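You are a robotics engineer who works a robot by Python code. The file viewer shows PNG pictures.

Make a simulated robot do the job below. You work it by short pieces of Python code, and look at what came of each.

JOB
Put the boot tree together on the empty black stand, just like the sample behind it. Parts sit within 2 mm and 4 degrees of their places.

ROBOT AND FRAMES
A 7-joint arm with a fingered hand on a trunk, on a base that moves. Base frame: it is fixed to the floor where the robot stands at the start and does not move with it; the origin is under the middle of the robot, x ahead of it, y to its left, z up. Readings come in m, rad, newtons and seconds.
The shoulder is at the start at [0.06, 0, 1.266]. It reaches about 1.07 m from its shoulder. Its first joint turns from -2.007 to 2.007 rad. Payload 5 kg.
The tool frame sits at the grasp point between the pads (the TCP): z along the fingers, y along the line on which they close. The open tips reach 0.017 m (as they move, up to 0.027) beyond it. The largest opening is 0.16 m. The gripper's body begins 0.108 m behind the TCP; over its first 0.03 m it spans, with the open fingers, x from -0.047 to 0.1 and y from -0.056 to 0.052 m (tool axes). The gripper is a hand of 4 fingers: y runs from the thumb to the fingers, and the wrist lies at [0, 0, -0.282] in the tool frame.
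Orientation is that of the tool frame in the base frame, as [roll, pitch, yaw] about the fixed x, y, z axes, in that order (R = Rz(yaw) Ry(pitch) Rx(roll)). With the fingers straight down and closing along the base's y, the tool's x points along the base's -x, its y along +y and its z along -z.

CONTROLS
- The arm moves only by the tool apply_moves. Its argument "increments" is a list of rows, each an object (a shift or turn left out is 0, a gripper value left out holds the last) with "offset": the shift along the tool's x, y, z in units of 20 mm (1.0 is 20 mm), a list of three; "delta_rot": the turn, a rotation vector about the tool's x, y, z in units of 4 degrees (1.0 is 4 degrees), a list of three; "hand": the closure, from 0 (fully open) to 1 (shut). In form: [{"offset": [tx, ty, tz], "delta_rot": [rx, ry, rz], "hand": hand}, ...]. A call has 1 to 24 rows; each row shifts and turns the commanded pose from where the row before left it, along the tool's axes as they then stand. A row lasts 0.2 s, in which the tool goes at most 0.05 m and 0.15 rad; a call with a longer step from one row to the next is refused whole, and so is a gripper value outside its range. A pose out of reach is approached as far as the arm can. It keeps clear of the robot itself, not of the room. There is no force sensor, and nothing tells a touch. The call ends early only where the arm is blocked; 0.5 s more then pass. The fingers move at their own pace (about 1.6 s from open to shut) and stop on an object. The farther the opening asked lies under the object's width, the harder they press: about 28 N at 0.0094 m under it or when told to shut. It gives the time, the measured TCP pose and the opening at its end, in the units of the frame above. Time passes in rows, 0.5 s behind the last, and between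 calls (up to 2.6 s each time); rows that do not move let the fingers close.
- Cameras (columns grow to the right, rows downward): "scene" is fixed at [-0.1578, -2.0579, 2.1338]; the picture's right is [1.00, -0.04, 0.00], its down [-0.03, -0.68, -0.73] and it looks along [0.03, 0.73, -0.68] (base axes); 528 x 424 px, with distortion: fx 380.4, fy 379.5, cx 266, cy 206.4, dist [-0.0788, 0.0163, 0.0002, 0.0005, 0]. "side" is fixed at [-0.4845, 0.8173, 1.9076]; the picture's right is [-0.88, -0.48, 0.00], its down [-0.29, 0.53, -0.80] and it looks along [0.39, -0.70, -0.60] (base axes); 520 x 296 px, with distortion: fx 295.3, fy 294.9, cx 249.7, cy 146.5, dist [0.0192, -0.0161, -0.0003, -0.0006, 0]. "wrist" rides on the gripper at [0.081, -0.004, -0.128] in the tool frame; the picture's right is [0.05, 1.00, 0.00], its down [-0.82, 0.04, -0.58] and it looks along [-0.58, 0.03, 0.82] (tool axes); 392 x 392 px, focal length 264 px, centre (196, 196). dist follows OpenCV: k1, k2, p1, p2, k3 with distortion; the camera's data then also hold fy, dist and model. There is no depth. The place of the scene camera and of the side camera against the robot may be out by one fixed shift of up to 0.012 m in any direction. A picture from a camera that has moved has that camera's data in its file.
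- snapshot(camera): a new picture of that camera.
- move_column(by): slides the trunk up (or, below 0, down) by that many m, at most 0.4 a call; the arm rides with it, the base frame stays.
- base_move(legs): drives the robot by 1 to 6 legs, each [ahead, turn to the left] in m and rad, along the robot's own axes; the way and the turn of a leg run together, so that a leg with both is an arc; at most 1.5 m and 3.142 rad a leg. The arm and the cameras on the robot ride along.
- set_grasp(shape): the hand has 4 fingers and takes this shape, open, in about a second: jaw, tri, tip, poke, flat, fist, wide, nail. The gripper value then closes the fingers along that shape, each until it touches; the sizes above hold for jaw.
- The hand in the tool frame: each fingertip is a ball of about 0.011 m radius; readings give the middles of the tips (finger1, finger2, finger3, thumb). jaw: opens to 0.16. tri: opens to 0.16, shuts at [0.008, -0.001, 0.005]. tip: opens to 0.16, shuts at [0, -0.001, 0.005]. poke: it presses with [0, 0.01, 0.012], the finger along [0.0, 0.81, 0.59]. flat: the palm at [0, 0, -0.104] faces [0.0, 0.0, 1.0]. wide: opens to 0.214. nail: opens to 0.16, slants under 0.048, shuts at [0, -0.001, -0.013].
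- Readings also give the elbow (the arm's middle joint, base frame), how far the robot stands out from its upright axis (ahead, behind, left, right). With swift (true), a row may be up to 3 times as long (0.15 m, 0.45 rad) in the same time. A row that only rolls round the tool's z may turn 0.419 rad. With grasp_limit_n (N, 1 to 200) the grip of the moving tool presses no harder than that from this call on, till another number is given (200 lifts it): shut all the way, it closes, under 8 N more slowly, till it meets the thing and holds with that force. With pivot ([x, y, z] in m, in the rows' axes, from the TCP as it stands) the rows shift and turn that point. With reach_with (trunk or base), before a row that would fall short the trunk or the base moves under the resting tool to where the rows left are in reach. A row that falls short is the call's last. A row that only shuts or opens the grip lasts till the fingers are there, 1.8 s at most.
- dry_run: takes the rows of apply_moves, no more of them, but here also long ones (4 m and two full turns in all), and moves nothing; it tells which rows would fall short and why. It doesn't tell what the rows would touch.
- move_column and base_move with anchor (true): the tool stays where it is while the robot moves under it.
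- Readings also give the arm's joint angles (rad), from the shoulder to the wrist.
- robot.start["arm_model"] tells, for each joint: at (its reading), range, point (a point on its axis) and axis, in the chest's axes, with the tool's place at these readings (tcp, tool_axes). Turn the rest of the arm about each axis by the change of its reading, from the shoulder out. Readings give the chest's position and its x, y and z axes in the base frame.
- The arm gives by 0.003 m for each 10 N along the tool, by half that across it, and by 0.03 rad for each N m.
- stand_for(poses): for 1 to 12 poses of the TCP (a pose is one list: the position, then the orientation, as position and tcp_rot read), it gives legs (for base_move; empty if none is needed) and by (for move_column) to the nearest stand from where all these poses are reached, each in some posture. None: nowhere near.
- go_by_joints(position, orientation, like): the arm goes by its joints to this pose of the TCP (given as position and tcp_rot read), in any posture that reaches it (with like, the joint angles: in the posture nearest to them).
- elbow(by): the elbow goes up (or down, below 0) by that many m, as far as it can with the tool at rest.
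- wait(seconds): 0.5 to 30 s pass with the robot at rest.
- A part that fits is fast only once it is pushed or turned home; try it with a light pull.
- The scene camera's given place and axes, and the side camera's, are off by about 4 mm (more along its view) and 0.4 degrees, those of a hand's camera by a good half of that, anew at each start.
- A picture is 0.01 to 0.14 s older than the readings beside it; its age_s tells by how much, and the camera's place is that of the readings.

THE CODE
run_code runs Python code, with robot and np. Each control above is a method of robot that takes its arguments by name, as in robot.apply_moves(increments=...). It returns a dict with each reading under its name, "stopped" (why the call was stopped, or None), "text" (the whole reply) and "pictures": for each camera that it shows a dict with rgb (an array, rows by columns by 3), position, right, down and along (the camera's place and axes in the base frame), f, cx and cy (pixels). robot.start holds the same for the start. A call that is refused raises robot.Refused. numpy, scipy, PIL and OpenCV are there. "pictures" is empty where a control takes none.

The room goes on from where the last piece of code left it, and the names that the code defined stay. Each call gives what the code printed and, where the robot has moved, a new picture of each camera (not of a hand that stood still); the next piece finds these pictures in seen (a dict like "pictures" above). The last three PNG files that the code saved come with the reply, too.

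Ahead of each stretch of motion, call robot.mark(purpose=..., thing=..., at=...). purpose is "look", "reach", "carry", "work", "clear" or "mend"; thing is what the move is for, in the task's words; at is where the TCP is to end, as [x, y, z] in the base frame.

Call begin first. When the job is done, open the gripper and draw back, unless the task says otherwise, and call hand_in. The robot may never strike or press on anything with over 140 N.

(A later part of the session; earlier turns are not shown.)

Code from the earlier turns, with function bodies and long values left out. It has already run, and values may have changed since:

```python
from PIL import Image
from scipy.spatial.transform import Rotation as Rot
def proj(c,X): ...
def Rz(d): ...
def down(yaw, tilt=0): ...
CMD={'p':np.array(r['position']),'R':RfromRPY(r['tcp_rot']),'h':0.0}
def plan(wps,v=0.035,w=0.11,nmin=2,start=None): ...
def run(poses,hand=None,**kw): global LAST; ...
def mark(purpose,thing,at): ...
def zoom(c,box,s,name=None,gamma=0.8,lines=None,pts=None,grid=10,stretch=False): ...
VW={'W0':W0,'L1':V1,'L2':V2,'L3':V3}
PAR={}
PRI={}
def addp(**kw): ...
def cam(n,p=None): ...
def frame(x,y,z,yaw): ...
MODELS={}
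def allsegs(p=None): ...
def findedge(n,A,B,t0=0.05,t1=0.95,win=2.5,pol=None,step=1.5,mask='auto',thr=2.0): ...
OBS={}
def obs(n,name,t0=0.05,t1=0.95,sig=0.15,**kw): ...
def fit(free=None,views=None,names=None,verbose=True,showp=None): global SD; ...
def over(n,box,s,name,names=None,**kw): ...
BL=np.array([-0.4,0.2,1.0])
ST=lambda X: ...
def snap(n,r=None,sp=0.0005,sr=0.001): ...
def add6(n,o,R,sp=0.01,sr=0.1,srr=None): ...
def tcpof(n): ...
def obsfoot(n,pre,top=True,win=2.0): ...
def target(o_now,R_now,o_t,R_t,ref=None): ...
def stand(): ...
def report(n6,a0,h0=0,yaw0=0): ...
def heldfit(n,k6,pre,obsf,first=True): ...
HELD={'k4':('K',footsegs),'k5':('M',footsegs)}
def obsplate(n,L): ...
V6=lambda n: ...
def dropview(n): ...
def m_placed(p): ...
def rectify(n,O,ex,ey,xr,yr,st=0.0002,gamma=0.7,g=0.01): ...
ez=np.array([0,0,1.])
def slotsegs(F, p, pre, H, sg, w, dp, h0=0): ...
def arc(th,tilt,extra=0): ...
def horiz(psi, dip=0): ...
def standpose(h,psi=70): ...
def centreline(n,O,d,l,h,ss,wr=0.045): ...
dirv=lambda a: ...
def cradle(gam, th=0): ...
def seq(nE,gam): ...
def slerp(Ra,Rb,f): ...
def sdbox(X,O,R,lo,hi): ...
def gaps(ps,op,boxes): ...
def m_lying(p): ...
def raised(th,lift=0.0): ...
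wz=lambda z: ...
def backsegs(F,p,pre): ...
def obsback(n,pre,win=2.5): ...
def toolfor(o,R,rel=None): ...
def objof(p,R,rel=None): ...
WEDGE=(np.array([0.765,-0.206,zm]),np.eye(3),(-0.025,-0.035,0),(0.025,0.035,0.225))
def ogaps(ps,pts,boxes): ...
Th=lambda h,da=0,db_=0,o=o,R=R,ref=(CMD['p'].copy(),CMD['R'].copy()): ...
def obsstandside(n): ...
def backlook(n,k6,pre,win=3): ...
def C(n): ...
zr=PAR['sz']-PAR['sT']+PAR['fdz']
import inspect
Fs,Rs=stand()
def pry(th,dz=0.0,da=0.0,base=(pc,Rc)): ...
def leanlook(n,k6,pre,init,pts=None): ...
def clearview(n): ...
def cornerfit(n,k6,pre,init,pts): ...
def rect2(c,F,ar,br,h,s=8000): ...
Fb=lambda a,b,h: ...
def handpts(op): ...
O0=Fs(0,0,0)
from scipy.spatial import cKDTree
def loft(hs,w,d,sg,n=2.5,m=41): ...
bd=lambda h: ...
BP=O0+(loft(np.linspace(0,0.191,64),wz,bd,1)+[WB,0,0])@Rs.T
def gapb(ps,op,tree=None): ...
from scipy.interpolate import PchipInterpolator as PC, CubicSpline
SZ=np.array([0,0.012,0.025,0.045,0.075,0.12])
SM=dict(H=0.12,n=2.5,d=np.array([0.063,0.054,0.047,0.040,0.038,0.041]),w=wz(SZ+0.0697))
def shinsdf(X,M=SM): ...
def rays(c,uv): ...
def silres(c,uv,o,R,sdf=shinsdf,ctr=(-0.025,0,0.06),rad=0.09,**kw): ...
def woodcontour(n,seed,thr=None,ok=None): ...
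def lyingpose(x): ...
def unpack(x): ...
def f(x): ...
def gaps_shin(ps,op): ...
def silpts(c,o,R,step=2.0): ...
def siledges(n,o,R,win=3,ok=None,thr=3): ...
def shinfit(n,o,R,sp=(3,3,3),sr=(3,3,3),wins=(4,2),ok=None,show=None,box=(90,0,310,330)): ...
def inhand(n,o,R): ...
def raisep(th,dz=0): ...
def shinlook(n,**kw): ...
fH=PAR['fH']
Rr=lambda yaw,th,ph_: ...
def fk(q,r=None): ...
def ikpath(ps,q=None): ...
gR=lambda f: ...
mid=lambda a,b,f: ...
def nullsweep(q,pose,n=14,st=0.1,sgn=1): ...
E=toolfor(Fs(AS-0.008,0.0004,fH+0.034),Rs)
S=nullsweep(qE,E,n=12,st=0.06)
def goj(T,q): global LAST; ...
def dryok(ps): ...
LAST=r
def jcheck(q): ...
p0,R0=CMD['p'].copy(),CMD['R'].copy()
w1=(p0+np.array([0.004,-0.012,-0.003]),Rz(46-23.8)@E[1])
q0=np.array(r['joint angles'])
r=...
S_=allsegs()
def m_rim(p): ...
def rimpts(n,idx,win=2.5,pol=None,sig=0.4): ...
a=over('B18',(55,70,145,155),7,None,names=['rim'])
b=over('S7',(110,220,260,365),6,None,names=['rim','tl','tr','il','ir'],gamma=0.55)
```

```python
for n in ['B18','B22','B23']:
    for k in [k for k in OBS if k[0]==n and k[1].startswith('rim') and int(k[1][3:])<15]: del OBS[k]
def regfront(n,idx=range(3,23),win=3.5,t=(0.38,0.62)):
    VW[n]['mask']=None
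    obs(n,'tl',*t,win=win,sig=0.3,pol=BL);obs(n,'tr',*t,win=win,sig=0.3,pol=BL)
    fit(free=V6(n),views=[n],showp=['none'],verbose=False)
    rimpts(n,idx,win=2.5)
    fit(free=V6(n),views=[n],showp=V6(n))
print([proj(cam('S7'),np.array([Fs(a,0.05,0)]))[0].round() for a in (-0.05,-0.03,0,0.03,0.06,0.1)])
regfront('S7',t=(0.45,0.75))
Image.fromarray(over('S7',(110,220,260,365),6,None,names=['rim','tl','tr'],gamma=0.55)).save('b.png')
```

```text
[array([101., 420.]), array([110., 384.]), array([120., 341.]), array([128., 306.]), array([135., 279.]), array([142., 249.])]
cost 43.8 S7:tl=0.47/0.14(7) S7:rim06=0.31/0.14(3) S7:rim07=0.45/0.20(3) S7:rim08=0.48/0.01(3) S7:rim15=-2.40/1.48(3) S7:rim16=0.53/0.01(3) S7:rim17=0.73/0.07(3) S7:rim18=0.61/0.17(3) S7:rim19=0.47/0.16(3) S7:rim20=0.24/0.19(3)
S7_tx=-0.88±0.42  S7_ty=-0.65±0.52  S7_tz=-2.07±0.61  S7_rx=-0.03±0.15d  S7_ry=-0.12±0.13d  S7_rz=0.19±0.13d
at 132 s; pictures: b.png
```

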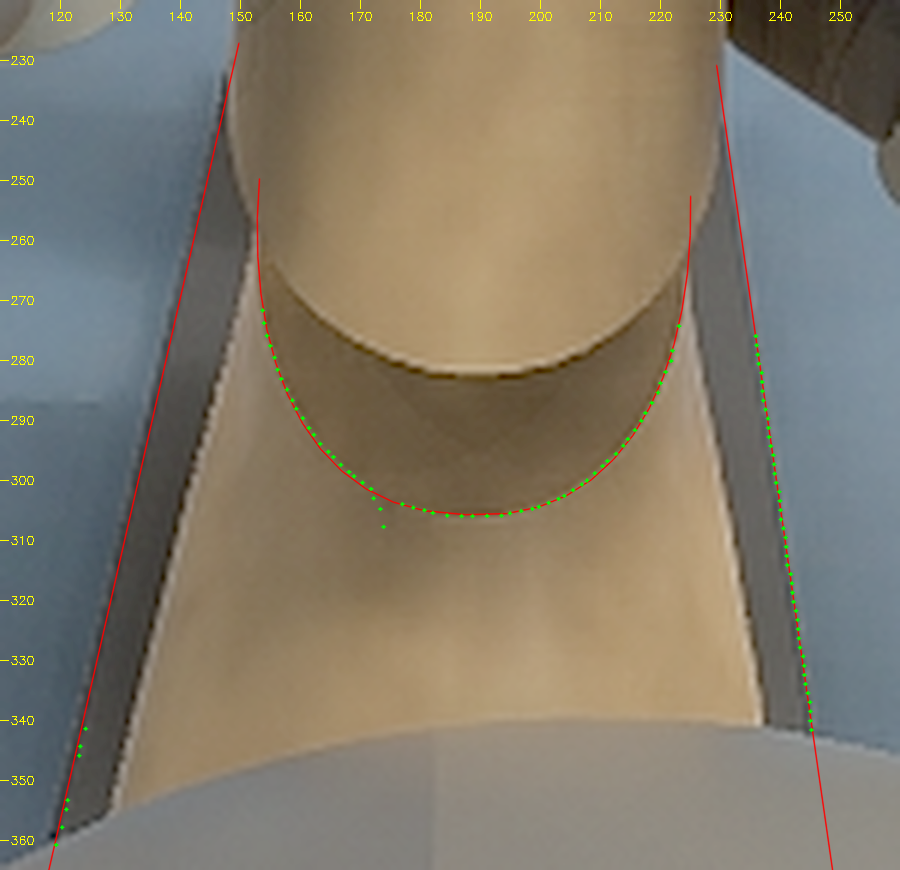

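```python
def regfront(n,idx=range(3,23),win=3,t=(0.45,0.8),extra=[]):
    clearview(n);VW[n]['mask']=None
    obs(n,'tl',*t,win=win,sig=0.3,pol=-1);obs(n,'tr',*t,win=win,sig=0.3,pol=BL)
    fit(free=V6(n),views=[n],showp=['none'],verbose=False)
    rimpts(n,idx,win=1.8)
    fit(free=V6(n)+extra,views=[n]+(['B18','B22','B23'] if extra else []),names=['rim','tl','tr'],showp=V6(n)+extra)
regfront('S7',extra=['rw','rn'])
Image.fromarray(over('S7',(110,220,260,365),6,None,names=['rim','tl','tr'],gamma=0.55)).save('b.png')
okf=lambda q:not(q[0]>225 and 105<q[1]<225)
o,R=objof(*tcpof('S7'));o7,R7=shinfit('S7',o,R,ok=okf,sr=(3,3,1),show='a.png');rel7=inhand('S7',o7,R7)
def shinrep(o,R):
    print('shin off place mm',np.round((ST(o)-[PAR['qa'],PAR['qb'],fH])*1000,2),'deg',np.round(np.degrees(Rot.from_matrix(Rs.T@R).as_rotvec()),2),'apex',np.round((ST(o+R@[-SM['d'][0],0,0])-[PAR['qa']-PAR['rd'],PAR['qb'],fH])*1000,2),'socket',np.round((ST(o+R@[-0.025,0,0])-[PAR['qa']-0.025,PAR['qb'],fH])*1000,2))
shinrep(o7,R7);print(PAR['qa'],PAR['qb'],np.degrees(PAR['qyaw']))
```

```text
cost 25.0 B18:rim20=-0.35/0.05(3) B18:rim21=-0.38/0.06(3) B18:rim22=-0.35/0.08(3) B18:rim25=0.52/0.09(3) B22:rim15=0.35/0.13(3) B22:rim16=0.43/0.02(3) B22:rim17=0.35/0.08(3) B22:rim21=-0.40/0.07(3) B22:rim22=-0.38/0.11(3) B22:rim25=0.56/0.09(3) B23:rim20=-0.30/0.10(3) B23:rim21=-0.35/0.09(3) B23:rim25=0.42/0.03(3) S7:rim12=-0.33/0.03(3) S7:rim13=-0.30/0.26(3) S7:rim14=0.13/0.32(3) S7:rim15=-0.96/1.02(3) S7:rim16=0.41/0.05(3) S7:rim17=0.48/0.02(3) S7:rim18=0.34/0.03(3)
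S7_tx=-1.47±0.38  S7_ty=0.11±0.52  S7_tz=-0.22±0.57  S7_rx=-0.04±0.15d  S7_ry=0.01±0.12d  S7_rz=-0.03±0.13d  rw=28.04±0.17  rn=23.45±0.28
S7 shift mm [ 0.19 -0.03 -0.07] turn deg [-0.11  0.62 -0.15] n 236 res -0.03 0.2 sd [0.24 0.05 0.38 0.06 0.17 0.34]
in hand [-35.71   0.37  18.57] [-1.07 -1.1   0.23]
shin off place mm [-9.16  0.38 33.04] deg [-0.19  0.4  -0.38] apex [-8.21  0.78 33.47] socket [-9.16  0.54 33.21]
0.04982859931123499 0.000509181964072576 0.30429759801174733
at 132 s; pictures: b.png, a.png
```

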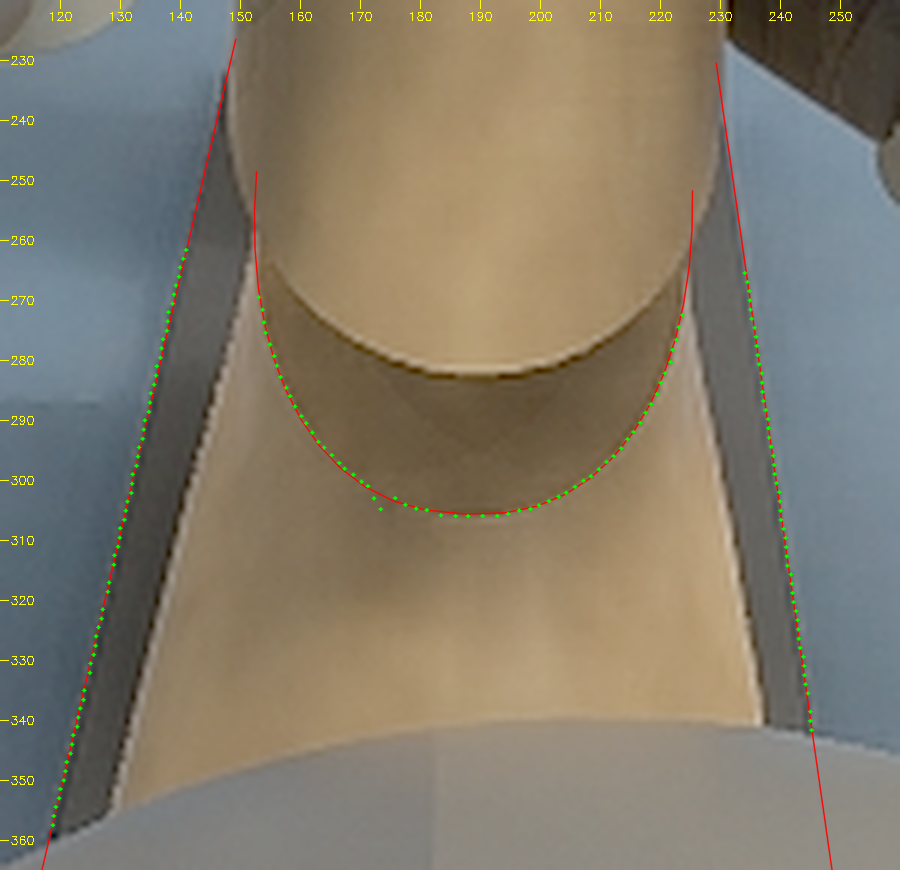

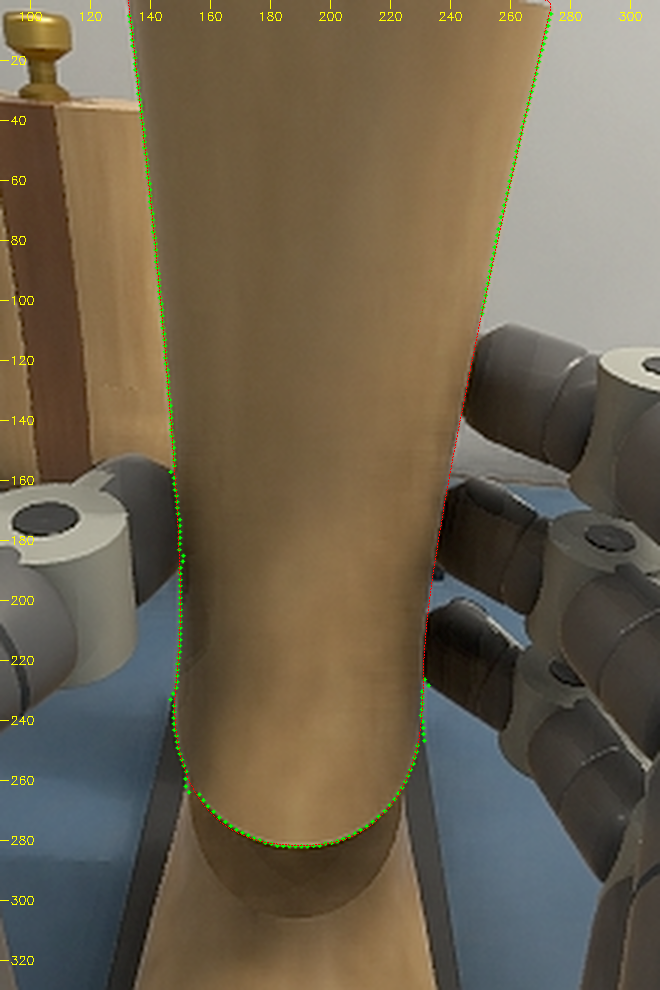

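```python
REL=rel7;Rq=Rs@Rz(0.2)
ref7=(CMD['p'].copy(),CMD['R'].copy())
Ts=lambda h,da=0,db=0,o=o7,R=R7,ref=ref7:target(o,R,Fs(PAR['qa']-0.0004+da,PAR['qb']+db,fH+h),Rq,ref)
ps=plan([Ts(0.026,-0.002),Ts(0.0155)],v=0.008,nmin=4);print(len(ps),dryok(ps+[Ts(-0.003)]))
mark('carry','shin piece of the boot tree',Ts(0)[0])
r=run(ps)
def shincheck(n,idx=range(3,23)):
    c=snap(n,sp=0.001,sr=0.002)
    for a in 'xyz': pass
    regfront(n,idx)
    o,R=objof(*tcpof(n));o,R=shinfit(n,o,R,ok=okf,sr=(3,3,1),wins=(2.5,2));inhand(n,o,R);shinrep(o,R)
    Image.fromarray(over(n,(110,200,260,345),6,None,names=['rim','tl','tr'],gamma=0.55)).save('b.png')
    return o,R
o8_,R8_=shincheck('S8',range(5,21))
```

```text
5 every row is in reach
t 133.3 pos [0.7694, -0.0071, 0.9837] err mm [-0.7  1.4 -1.2] deg [-0.25  0.02 -0.4 ] open 0.0468 q [1.155, 1.768, 0.787, 2.279, -0.99, -0.874, 0.864] chest z 1.2655
cost 54.6 S8:rim05=-1.13/0.16(3) S8:rim06=-1.12/0.07(3) S8:rim08=-1.22/0.00(2) S8:rim11=2.25/0.00(2) S8:rim12=1.38/0.66(3) S8:rim13=0.80/0.60(3) S8:rim15=-0.99/0.09(3) S8:rim16=-0.72/0.01(3) S8:rim17=-0.47/0.02(3) S8:rim18=-0.44/0.03(3) S8:rim19=-0.36/0.02(3) S8:rim20=-0.28/0.15(3)
S8_tx=-0.84±0.31  S8_ty=-0.27±0.38  S8_tz=0.55±0.52  S8_rx=0.06±0.11d  S8_ry=-0.03±0.09d  S8_rz=0.03±0.10d
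S8 shift mm [-0.14 -0.02  0.26] turn deg [-0.01  0.1  -0.14] n 236 res -0.02 0.23 sd [0.22 0.05 0.35 0.06 0.17 0.35]
in hand [-35.47   0.42  18.36] [-1.21 -1.2   0.22]
shin off place mm [-1.26  0.44 15.2 ] deg [-0.04  0.42 -0.07] apex [-0.31  0.52 15.65] socket [-1.26  0.47 15.38]
at 133 s; pictures: scene, wrist, side, b.png
```

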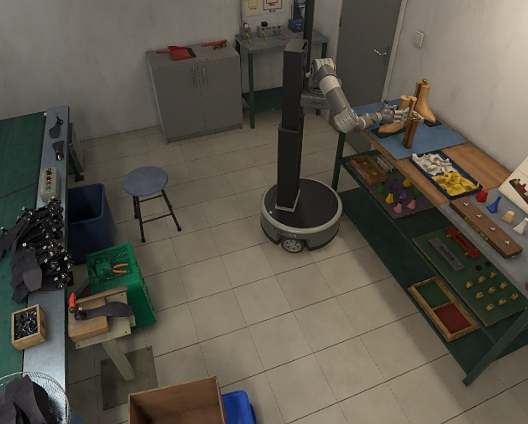

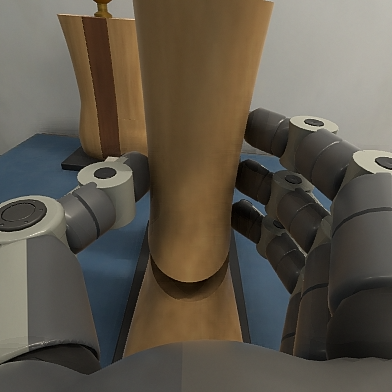

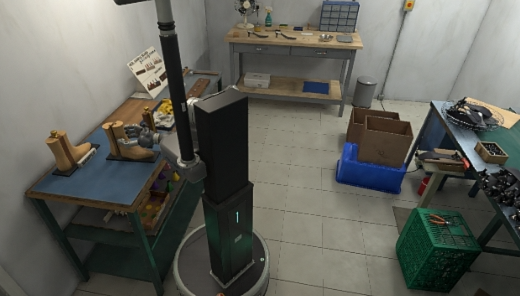

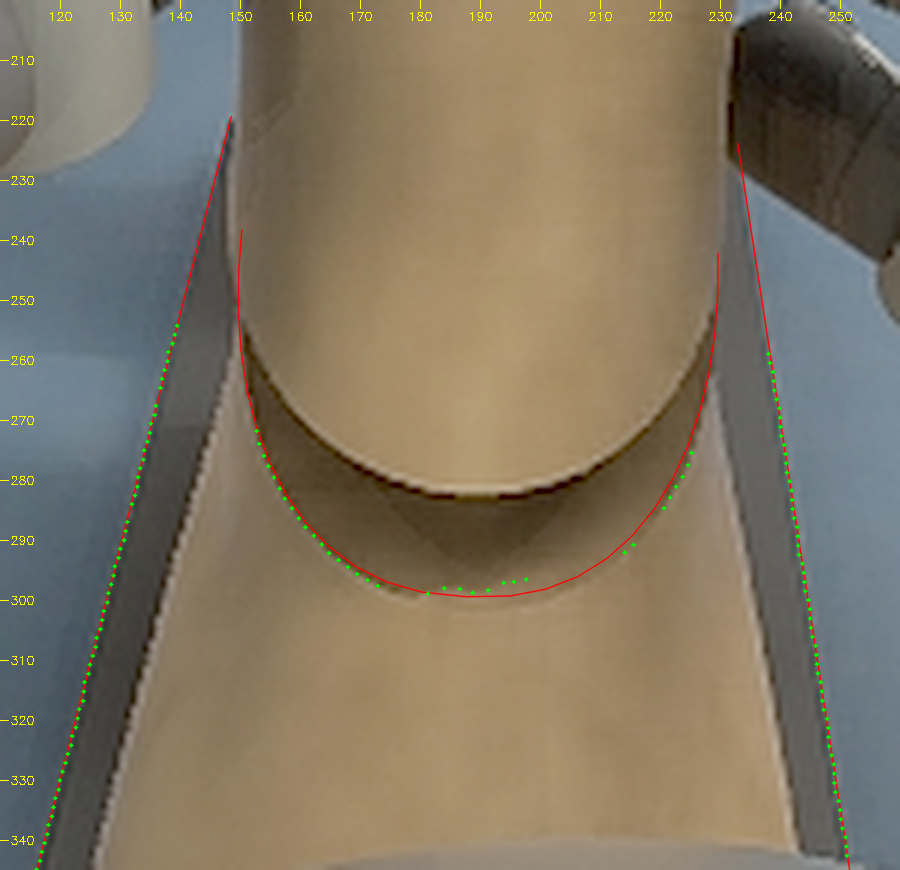

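```python
n='S8'
for k in [k for k in OBS if k[0]==n and k[1].startswith('rim') and 10<=int(k[1][3:])<=13]: del OBS[k]
fit(free=V6(n),views=[n],showp=V6(n))
rimpts(n,[5,6,7,8,15,16,17,18,19,20],win=1.5);fit(free=V6(n),views=[n],showp=V6(n))
o,R=objof(*tcpof(n));o8_,R8_=shinfit(n,o,R,ok=okf,sr=(3,3,1),wins=(2.5,2));shinrep(o8_,R8_)
Image.fromarray(over(n,(140,250,240,315),10,None,names=['rim'],gamma=1,stretch=True)).save('b.png')
```

```text
cost 4.6 S8:rim05=-0.40/0.15(3)
S8_tx=-1.17±0.31  S8_ty=-1.02±0.39  S8_tz=0.55±0.52  S8_rx=0.04±0.11d  S8_ry=0.02±0.09d  S8_rz=-0.04±0.10d
cost 5.0 S8:rim05=-0.34/0.06(3)
S8_tx=-1.22±0.30  S8_ty=-1.05±0.39  S8_tz=0.59±0.52  S8_rx=0.05±0.11d  S8_ry=0.03±0.09d  S8_rz=-0.04±0.10d
S8 shift mm [-0.14 -0.02  0.26] turn deg [-0.01  0.1  -0.14] n 236 res -0.02 0.23 sd [0.22 0.05 0.35 0.06 0.17 0.35]
shin off place mm [-0.81  0.67 15.78] deg [-0.13  0.43 -0.08] apex [ 0.14  0.76 16.24] socket [-0.81  0.71 15.96]
at 133 s; pictures: b.png
```

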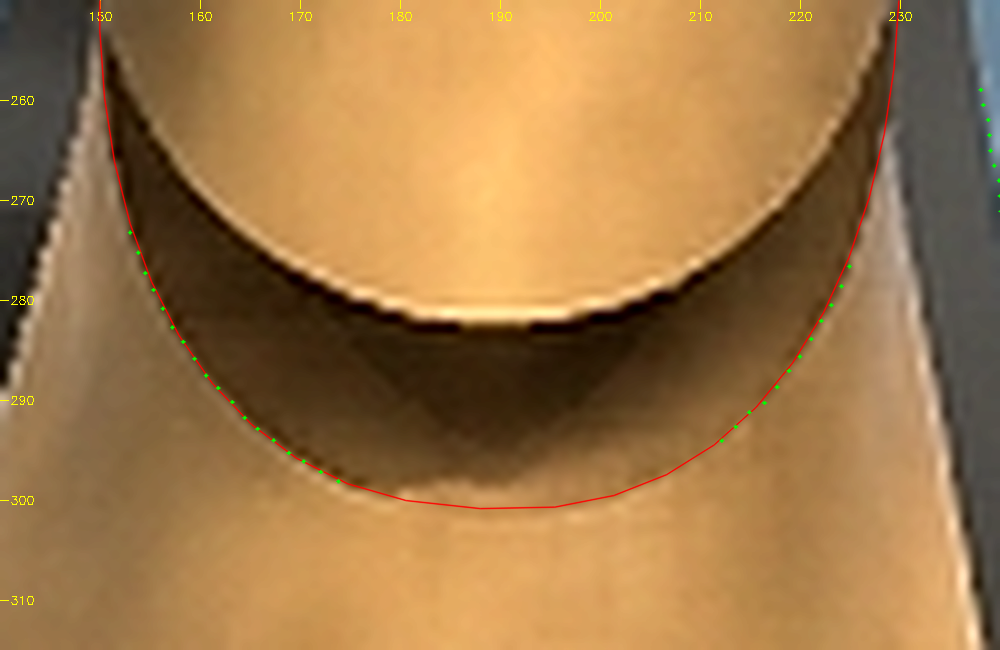

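```python
ref8=(CMD['p'].copy(),CMD['R'].copy())
Ts=lambda h,da=0,db=0,o=o8_,R=R8_,ref=ref8:target(o,R,Fs(PAR['qa']-0.0005+da,PAR['qb']+db,fH+h),Rq,ref)
ps=[Ts(h) for h in (0.0145,0.0125,0.010,0.007,0.004,0.0015,0.0)]
mark('carry','shin piece of the boot tree',Ts(0)[0])
r=run(ps);print(r['fingertips'])
c=snap('S9',sp=0.001,sr=0.002);VW['S9']['mask']=None
obs('S9','tl',0.45,0.8,win=3,sig=0.3,pol=-1);obs('S9','tr',0.45,0.8,win=3,sig=0.3,pol=BL);fit(free=V6('S9'),views=['S9'],showp=V6('S9'))
o,R=objof(*tcpof('S9'));o9_,R9_=shinfit('S9',o,R,ok=lambda q:okf(q) and q[1]<245,sr=(3,3,1),wins=(2.5,2));inhand('S9',o9_,R9_);shinrep(o9_,R9_)
Image.fromarray(zoom(cam('S9'),(110,200,260,345),6,None,gamma=0.7)).save('b.png')
```

```text
t 134.9 pos [0.7693, -0.0097, 0.9697] err mm [-1.2 -0.4  0.7] deg [-0.09 -0.21 -0.21] open 0.0468 q [1.155, 1.794, 0.763, 2.236, -1.066, -0.874, 0.92] chest z 1.2655
[[0.031, 0.0338, 0.006], [-0.0005, 0.0332, 0.006], [-0.0301, 0.0342, 0.0067], [0.0004, -0.0344, 0.0045]]
cost 0.2 
S9_tx=0.11±0.44  S9_ty=0.00±0.69  S9_tz=-0.00±0.88  S9_rx=-0.00±0.11d  S9_ry=0.02±0.10d  S9_rz=0.01±0.11d
S9 shift mm [0.22 0.09 1.71] turn deg [-0.11  0.17 -0.25] n 182 res -0.02 0.2 sd [0.39 0.06 1.26 0.08 0.58 0.71]
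in hand [-34.04   0.41  18.71] [-1.32 -1.27  0.12]
shin off place mm [-1.42 -0.31  2.55] deg [ 0.   -0.16  0.26] apex [-0.46 -0.59  2.38] socket [-1.42 -0.42  2.48]
at 135 s; pictures: scene, wrist, side, b.png
```

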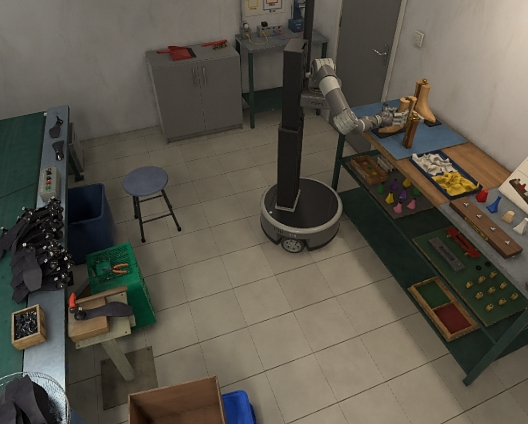

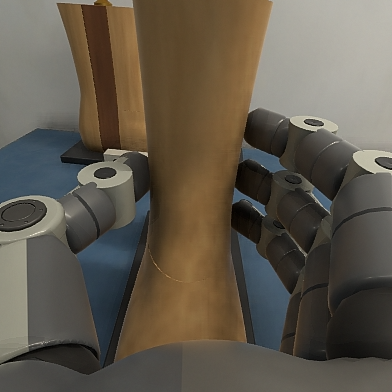

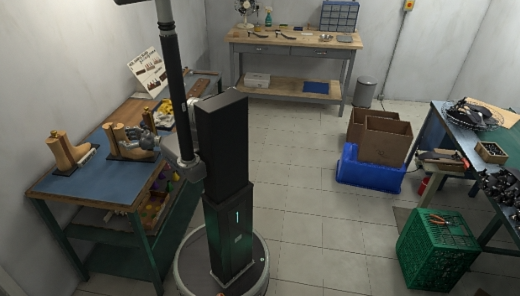

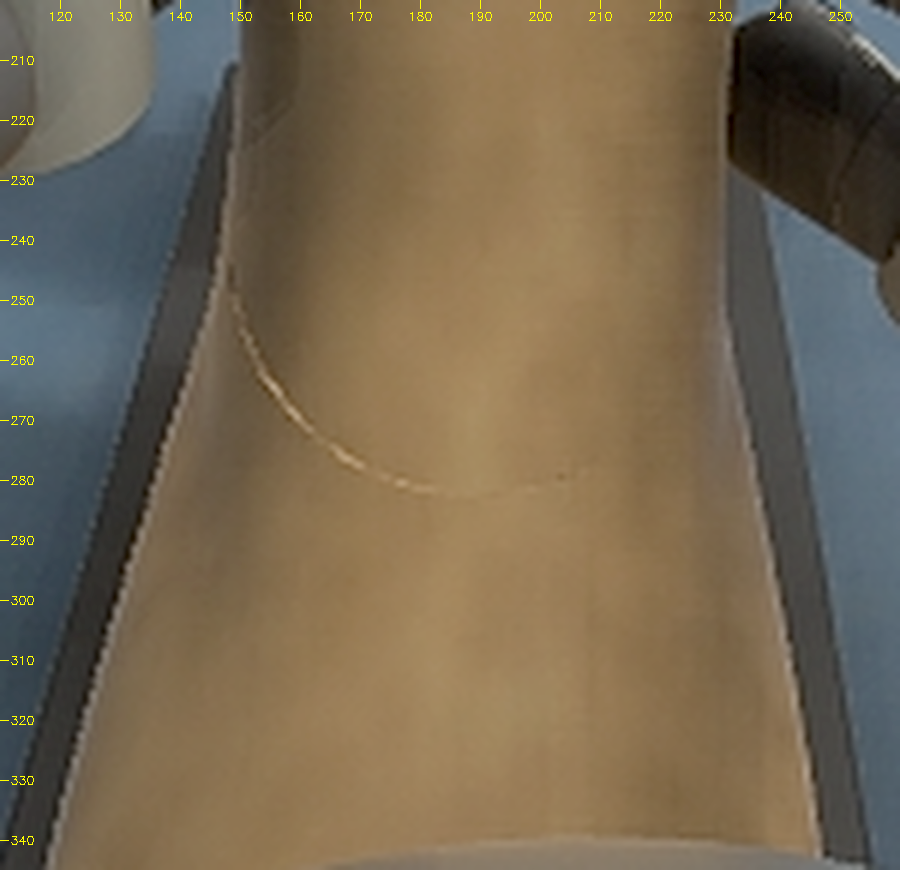

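```python
zoom(cam('S7'),(55,0,145,60),12,'a.png',gamma=0.8)
a=zoom(cam('W0'),(185,205,265,345),8,None,gamma=0.5);b=zoom(cam('L1'),(0,75,80,215),8,None,gamma=0.5)
Image.fromarray(np.hstack([a,b])).save('b.png')
a=zoom(cam('B12'),(215,105,275,145),14,None,gamma=0.7);b=zoom(cam('B13'),(205,115,265,155),14,None,gamma=0.7)
Image.fromarray(np.vstack([a,b])).save('c.png')
print({k:round(float(PAR[k]),4) for k in ['mx','my','myaw','mdz','wf','wb','ww','ax','ay','sT']})
```

```text
{'mx': 0.9916, 'my': 0.1499, 'myaw': -1.249, 'mdz': 0.0003, 'wf': 0.0506, 'wb': 0.0799, 'ww': 0.0269, 'ax': 1.1792, 'ay': -0.1644, 'sT': 0.0109}
at 135 s; pictures: a.png, b.png, c.png
```

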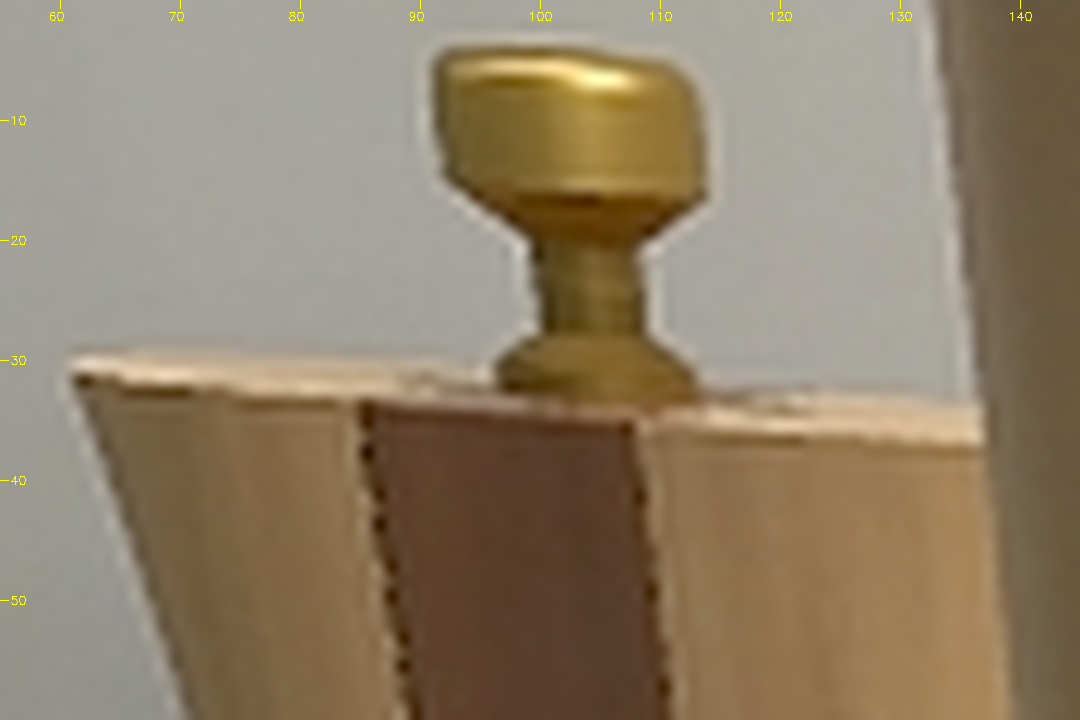

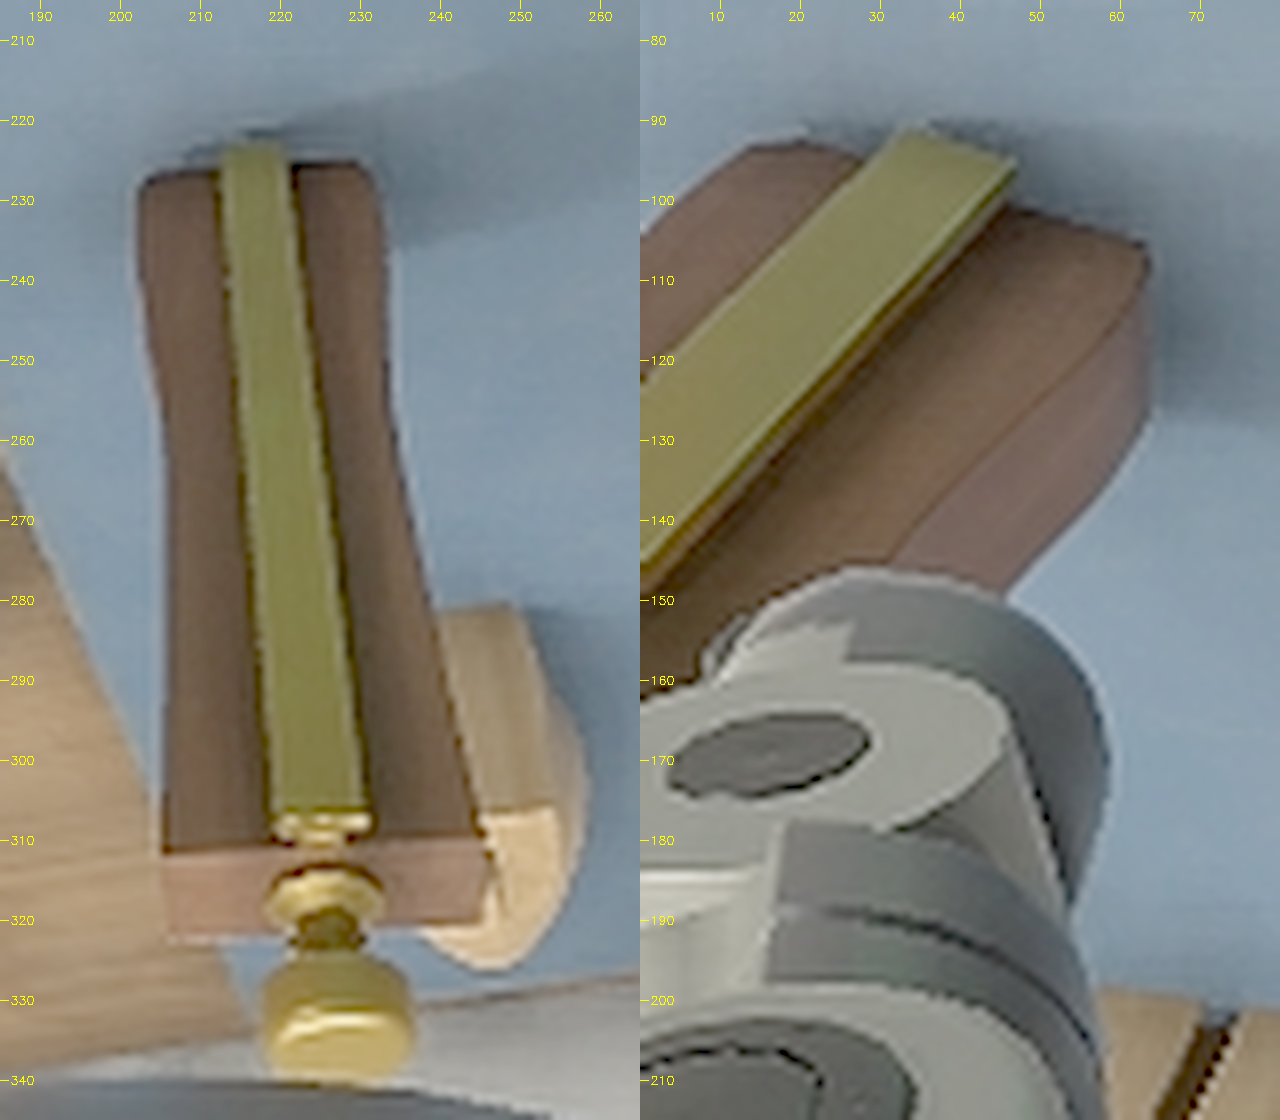

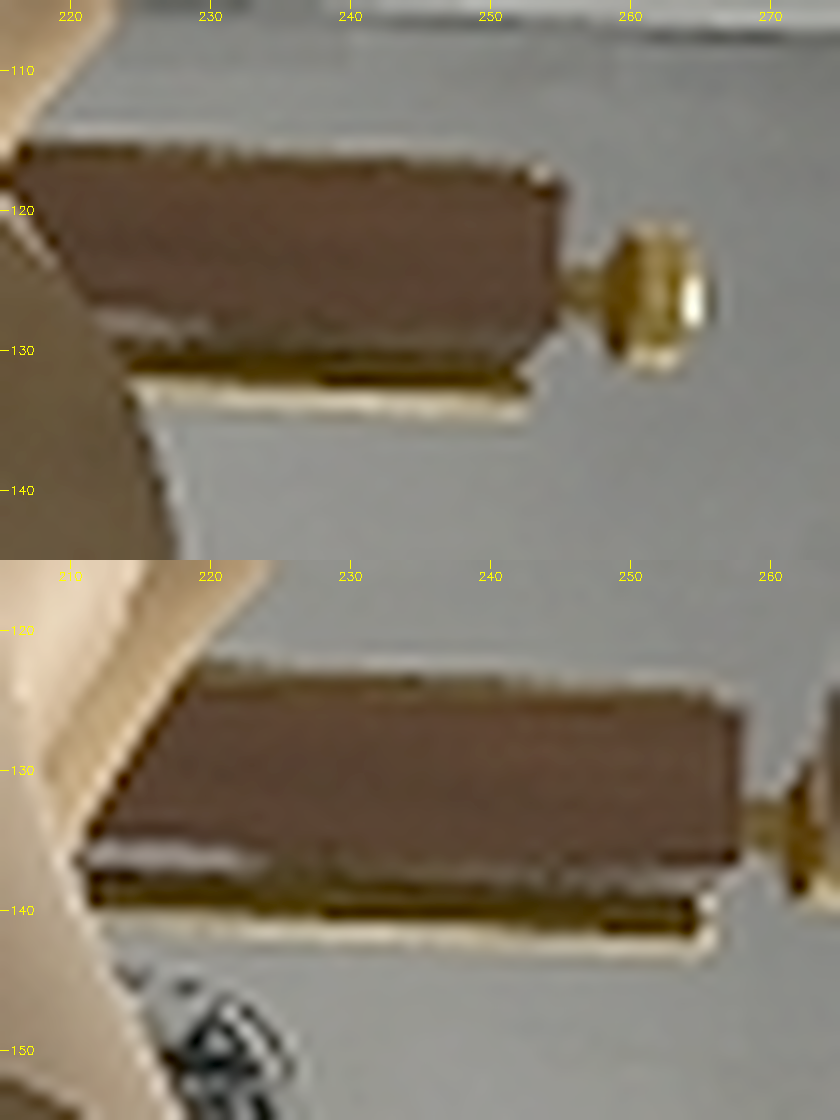

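```python
Fm=frame(PAR['mx'],PAR['my'],PAR['sz'],PAR['myaw']+np.pi);K0=Fm(0.0652,0,0.19)
c7=cam('S7');v=K0-c7['position'];v[2]=0;v/=np.linalg.norm(v);ex=np.cross(v,ez)
Image.fromarray(rectify('S7',K0,ex,ez,(-0.03,0.03),(-0.008,0.042),st=0.00006,g=0.005)).save('a.png')
addp(kH=(0.19,0.002),kT=(0.0145,0.001),kTw=(0.0078,0.001),kTo=(0.0232,0.001),kTi=(0.019,0.001),kTn=(0.0038,0.001),kT0=(0.001,0.002),kT1=(0.0,0.002),kw=(0.0,0.001))
def keysegs(F,p,pre):
    o={};H=p['kH'];T=p['kT'];W=lambda z:wz(z)+p['kw']
    for sa,na in((-1,'n'),(1,'f')):
        o[f'{pre}top{na}']=(F(sa*T,-W(H),H),F(sa*T,W(H),H))
        o[f'{pre}Tbot{na}']=(F(sa*p['kTo'],-p['kTw'],p['kT0']),F(sa*p['kTo'],p['kTw'],p['kT0']))
        o[f'{pre}Ttop{na}']=(F(sa*p['kTo'],-p['kTw'],H-p['kT1']),F(sa*p['kTo'],p['kTw'],H-p['kT1']))
        for sb,nb in((1,'L'),(-1,'R')):
            o[f'{pre}c{na}{nb}']=F(sa*T,sb*W(H),H)
            o[f'{pre}bot{na}{nb}']=(F(sa*T,sb*0.011,0),F(sa*T,sb*0.023,0))
            o[f'{pre}To{na}{nb}']=(F(sa*p['kTo'],sb*p['kTw'],p['kT0']),F(sa*p['kTo'],sb*p['kTw'],H-p['kT1']))
            o[f'{pre}Ti{na}{nb}']=(F(sa*p['kTi'],sb*p['kTw'],p['kT0']),F(sa*p['kTi'],sb*p['kTw'],H-p['kT1']))
            for i,(z0,z1) in enumerate([(0.016,0.035),(0.04,0.085),(0.095,0.15),(0.15,0.187)]):
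                o[f'{pre}e{i}{na}{nb}']=(F(sa*T,sb*W(z0),z0),F(sa*T,sb*W(z1),z1))
    for sb,nb in((1,'L'),(-1,'R')):
        o[f'{pre}side{nb}']=(F(-T,sb*W(H),H),F(T,sb*W(H),H));o[f'{pre}heel{nb}']=(F(-T,sb*W(0.0095),0.0095),F(T,sb*W(0.0095),0.0095))
    return o
add6('w0',np.array([0.770,-0.204,zr]),Rz(6.3),sp=0.005,sr=0.05,srr=0.0005);PRI['w0Z']=(zr,0.0004);HELD['w0']=('W0',keysegs)
a=over('W0',(185,205,265,345),8,None,names=['W0'],gamma=0.5);b=over('L1',(0,75,80,215),8,None,names=['W0'],gamma=0.5)
Image.fromarray(np.hstack([a,b])).save('b.png')
```

```text
at 135 s; pictures: a.png, b.png
```

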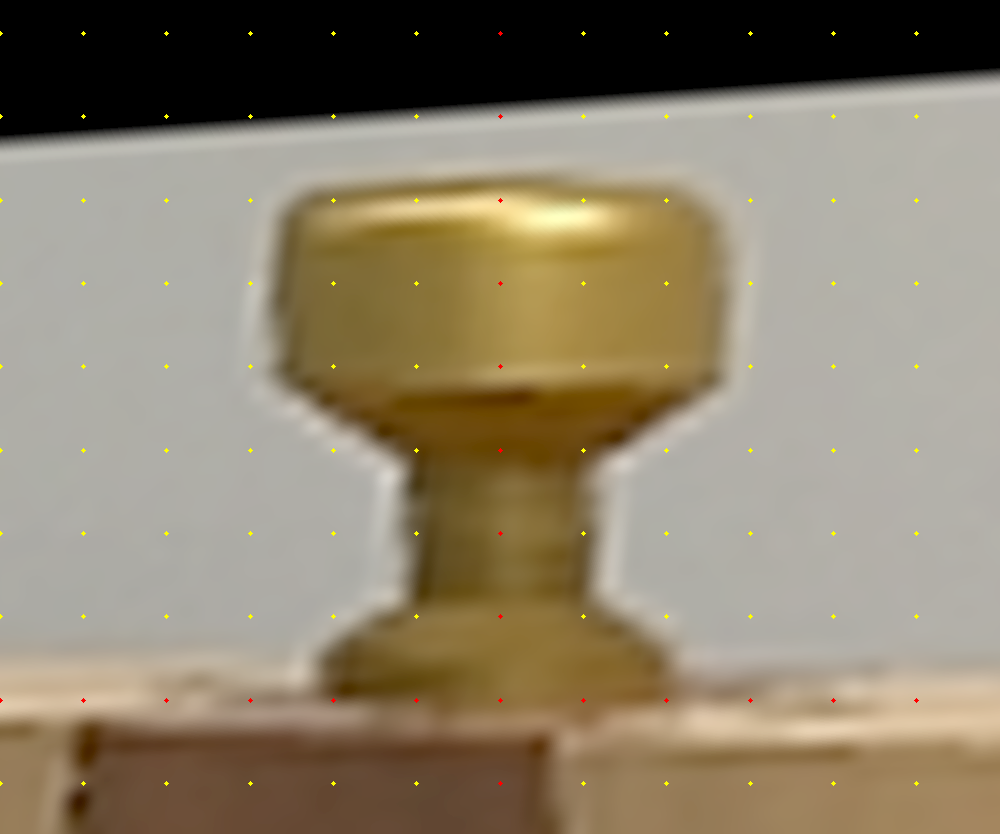

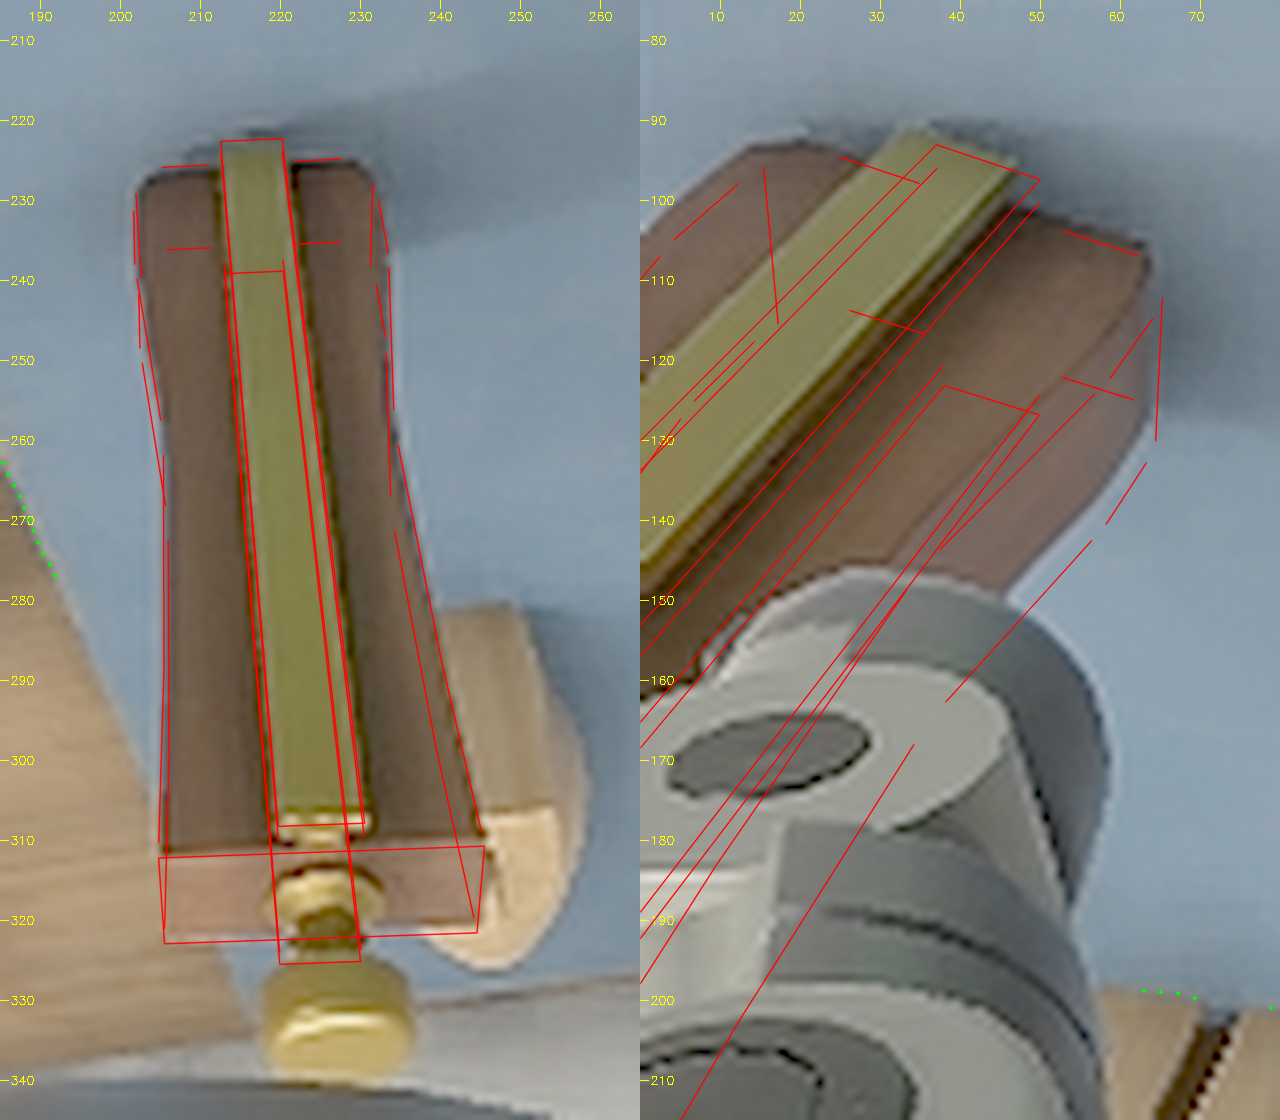

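```python
SHP=O0+(loft(np.linspace(0,SM['H'],41),CubicSpline(SZ,SM['w']),CubicSpline(SZ,SM['d']),-1,SM['n'])+[0.05,0.0005,fH])@Rs.T
TT=cKDTree(np.vstack([BP,SHP]))
_hp=handpts
def handpts_tip(op):
    P,R_=_hp(op);P2,_=_hp(0.16);P=P.copy()
    for i in (0,12):
        P[i:i+6]=P2[i:i+6];x=P[i,0]
        P[i]=(x,0.124,-0.014);P[i+1]=(x,0.118,-0.038);P[i+2]=(x,0.105,-0.055);P[i+3]=(x,0.088,-0.07);P[i+4]=(x,0.062,-0.09)
    return P,R_
handpts=handpts_tip
p0,R0=CMD['p'].copy(),CMD['R'].copy();q0=np.array(LAST['joint angles'])
FOOT2=(O0,Rs,(-0.125,-0.04,0),(-0.04,0.04,0.048));FOOT1=(O0,Rs,(-0.04,-0.036,0),(0.05,0.036,0.07))
bx=dict(f1=FOOT1,f2=FOOT2,wedge=WEDGE)
V=(Fs(0.005,-0.01,0.265),horiz(20,35))
print(np.degrees(Rot.from_matrix(R0.T@V[1]).as_rotvec()))
ps=plan([(Fs(0.015,0,0.165),horiz(23,10)),V],v=0.035,w=0.12);Q=ikpath(ps,q0)
print(len(ps),Q[-1].round(2),Q[:,3].max(),dryok(ps),gapb(ps,0.16,TT),gaps(ps,0.16,bx))
PG=(np.array([0.766,-0.204,1.115]),down(6.3))
for qi in ([0.6,0.8,0.6,1.7,-0.9,1.1,-0.5],[0.8,0.6,0.3,1.7,-0.3,1.0,-0.5],[0.5,1.0,0.9,1.7,-1.2,1.2,-0.7]):
    qg=ikpath([PG],qi)[0];js=[fk(Q[-1]+(qg-Q[-1])*f)[:2] for f in np.linspace(0,1,13)]
    print(qg.round(2),np.round([ST(p)*1000 for p,_ in js]).T,gapb(js,0.1,TT),gaps(js,0.1,dict(wedge=WEDGE)))
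ps2=plan([PG],start=V,v=0.035,w=0.12);print(ikpath(ps2,Q[-1]).round(2),dryok(ps+ps2) if len(ps+ps2)<=24 else len(ps+ps2))
```

```text
[ -4.5139 -36.2946   1.4136]
8 [ 1.17  0.72  1.39  2.57  0.32 -0.47  0.68] 2.601933019407403 would fall short: row 5, 6, 7, 8 (row 5: joint 4 at its end (1 is at the shoulder); short by 0.024 m and 0.105 rad; the  [54 54 54 52 55 66 76 80] {'f1': array([ 21,  46,  80, 111, 142, 165, 180, 186]), 'f2': array([ 15,  50,  89, 126, 158, 185, 202, 209]), 'wedge': array([22, 19, 16, 12,  8, 11, 21, 27])}
[ 0.72  0.67  0.99  1.75 -0.99  1.27 -1.84] [[   5.   19.   29.   34.   36.   34.   28.   20.    9.   -3.  -18.  -33.  -49.]
 [ -10.   -4.   -1.   -2.   -6.  -14.  -27.  -45.  -66.  -91. -119. -149. -178.]
 [ 265.  264.  262.  258.  252.  246.  239.  234.  230.  229.  232.  239.  251.]] [67 59 49 36 23 16 24 48 51 47 55 66 76] {'wedge': array([ 27,  52,  84, 108, 118, 117,  85,  50,  20, -10, -10,   4,  30])}
[ 0.6   0.58  0.8   1.75 -0.81  1.19 -1.93] [[   5.   17.   26.   30.   31.   29.   24.   16.    6.   -6.  -20.  -34.  -49.]
 [ -10.   -8.   -8.  -11.  -18.  -27.  -41.  -58.  -78. -101. -126. -152. -178.]
 [ 265.  259.  252.  245.  237.  230.  223.  219.  217.  219.  225.  236.  251.]] [67 53 38 23 12 15 32 44 41 42 55 62 76] {'wedge': array([ 27,  46,  73,  94, 103, 103,  74,  39,  10, -17, -17,   1,  30])}
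[ 0.81  0.78  1.16  1.75 -1.17  1.36 -1.78] [[   5.   21.   32.   37.   38.   36.   30.   21.   10.   -3.  -17.  -33.  -49.]
 [ -10.    0.    7.   10.    8.    1.  -12.  -30.  -54.  -81. -112. -145. -178.]
 [ 265.  268.  269.  268.  264.  258.  251.  245.  240.  237.  238.  242.  251.]] [67 65 59 49 36 26 25 41 61 52 55 69 76] {'wedge': array([ 27,  58,  94, 121, 131, 129,  98,  62,  31,  -2,  -6,   6,  30])}
[[ 1.18  0.72  1.38  2.56  0.28 -0.42  0.64]
 [ 1.21  0.74  1.38  2.53  0.19 -0.33  0.57]
 [ 1.24  0.76  1.37  2.49  0.08 -0.21  0.47]
 [ 1.26  0.79  1.36  2.45 -0.03 -0.09  0.38]
 [ 1.27  0.82  1.36  2.4  -0.13  0.03  0.29]
 [ 1.27  0.84  1.36  2.35 -0.22  0.15  0.19]
 [ 1.27  0.87  1.36  2.29 -0.3   0.27  0.1 ]
 [ 1.26  0.9   1.37  2.24 -0.37  0.39 -0.  ]
 [ 1.25  0.92  1.37  2.18 -0.44  0.5  -0.1 ]
 [ 1.23  0.94  1.37  2.13 -0.5   0.61 -0.21]
 [ 1.21  0.95  1.37  2.08 -0.56  0.71 -0.31]
 [ 1.18  0.96  1.37  2.03 -0.62  0.81 -0.42]
 [ 1.15  0.97  1.36  1.98 -0.67  0.9  -0.53]
 [ 1.12  0.97  1.36  1.93 -0.72  0.98 -0.63]
 [ 1.09  0.97  1.35  1.89 -0.77  1.06 -0.74]
 [ 1.06  0.97  1.34  1.85 -0.82  1.14 -0.84]
 [ 1.03  0.96  1.33  1.82 -0.86  1.2  -0.95]
 [ 1.    0.95  1.32  1.79 -0.91  1.26 -1.05]
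 [ 0.97  0.94  1.31  1.76 -0.96  1.31 -1.15]
 [ 0.94  0.93  1.3   1.74 -1.    1.35 -1.25]
 [ 0.92  0.92  1.28  1.73 -1.05  1.38 -1.34]
 [ 0.9   0.91  1.27  1.72 -1.09  1.41 -1.43]
 [ 0.88  0.89  1.26  1.72 -1.14  1.43 -1.52]
 [ 0.86  0.88  1.25  1.72 -1.18  1.43 -1.6 ]
 [ 0.85  0.86  1.25  1.73 -1.22  1.43 -1.67]
 [ 0.85  0.85  1.24  1.74 -1.25  1.43 -1.73]
 [ 0.84  0.84  1.24  1.75 -1.27  1.43 -1.75]] 35
at 135 s; pictures: scene, wrist, side
```

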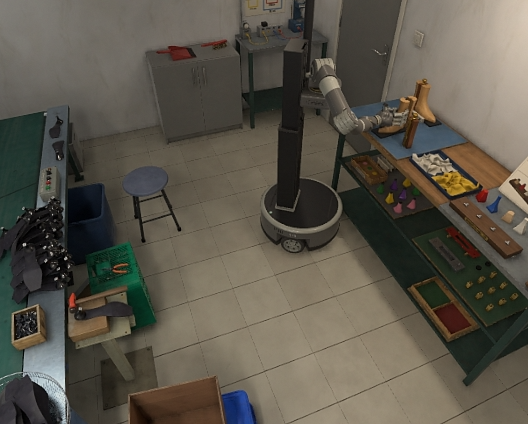

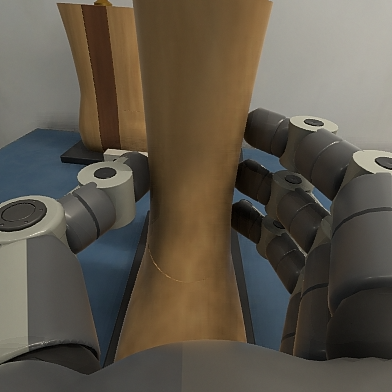

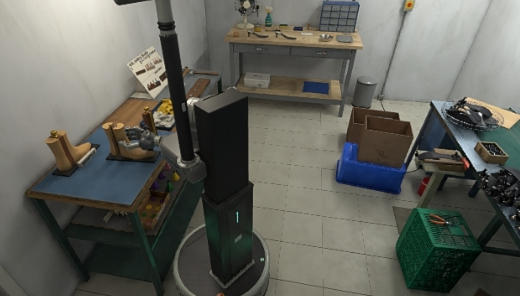

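```python
handpts=_hp
V=(Fs(0.02,-0.002,0.262),horiz(22,60))
ps=plan([(Fs(0.027,0,0.135),horiz(23.5,16)),(Fs(0.027,0,0.19),horiz(23.5,42)),V],v=0.03,w=0.12);Q=ikpath(ps,q0)
print(len(ps),Q.round(2),dryok(ps),gapb(ps,0.085,TT),gaps(ps,0.085,bx))
ps2=plan([PG],start=V,v=0.035,w=0.12);print(len(ps2),ikpath(ps2,Q[-1])[-1].round(2),dryok(ps+ps2))
handpts=handpts_tip;print(gapb(ps2,0.16,TT),gaps(ps2,0.16,dict(wedge=WEDGE)));handpts=_hp
```

```text
11 [[ 1.15  1.76  0.78  2.27 -0.98 -0.85  0.87]
 [ 1.13  1.69  0.82  2.34 -0.78 -0.84  0.75]
 [ 1.09  1.56  0.87  2.41 -0.51 -0.84  0.65]
 [ 1.04  1.42  0.94  2.47 -0.25 -0.84  0.61]
 [ 0.99  1.25  1.01  2.5  -0.04 -0.8   0.6 ]
 [ 0.94  1.06  1.07  2.5   0.15 -0.7   0.61]
 [ 0.89  0.86  1.11  2.48  0.3  -0.54  0.6 ]
 [ 0.82  0.64  1.1   2.43  0.43 -0.32  0.58]
 [ 0.7   0.4   1.    2.37  0.51 -0.04  0.54]
 [ 0.45  0.24  0.74  2.3   0.46  0.2   0.58]
 [ 0.33  0.19  0.61  2.27  0.35  0.3   0.67]] every row is in reach [16 16 15 14 13 13 15 16 28 44 54] {'f1': array([  9,  13,  22,  33,  46,  60,  76,  98, 125, 150, 161]), 'f2': array([  9,  30,  55,  71,  85,  96, 110, 128, 153, 175, 186]), 'wedge': array([55, 53, 52, 52, 51, 51, 52, 52, 61, 69, 73])}
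26 [ 0.66  0.62  0.9   1.75 -0.89  1.23 -1.89] refused the rows must be a list of 1 to 24 entries
[ 79  75  71  68  67  68  71  77  84  92 102 100  97  94  92  89  86  83  80  77  76  75  76  77  76  76] {'wedge': array([ 42,  43,  48,  55,  65,  75,  84,  94, 100, 103,  93,  79,  66,  55,  47,  41,  35,  29,  23,  17,  19,  27,  36,  44,  50,  53])}
at 135 s; pictures: scene, wrist, side
```

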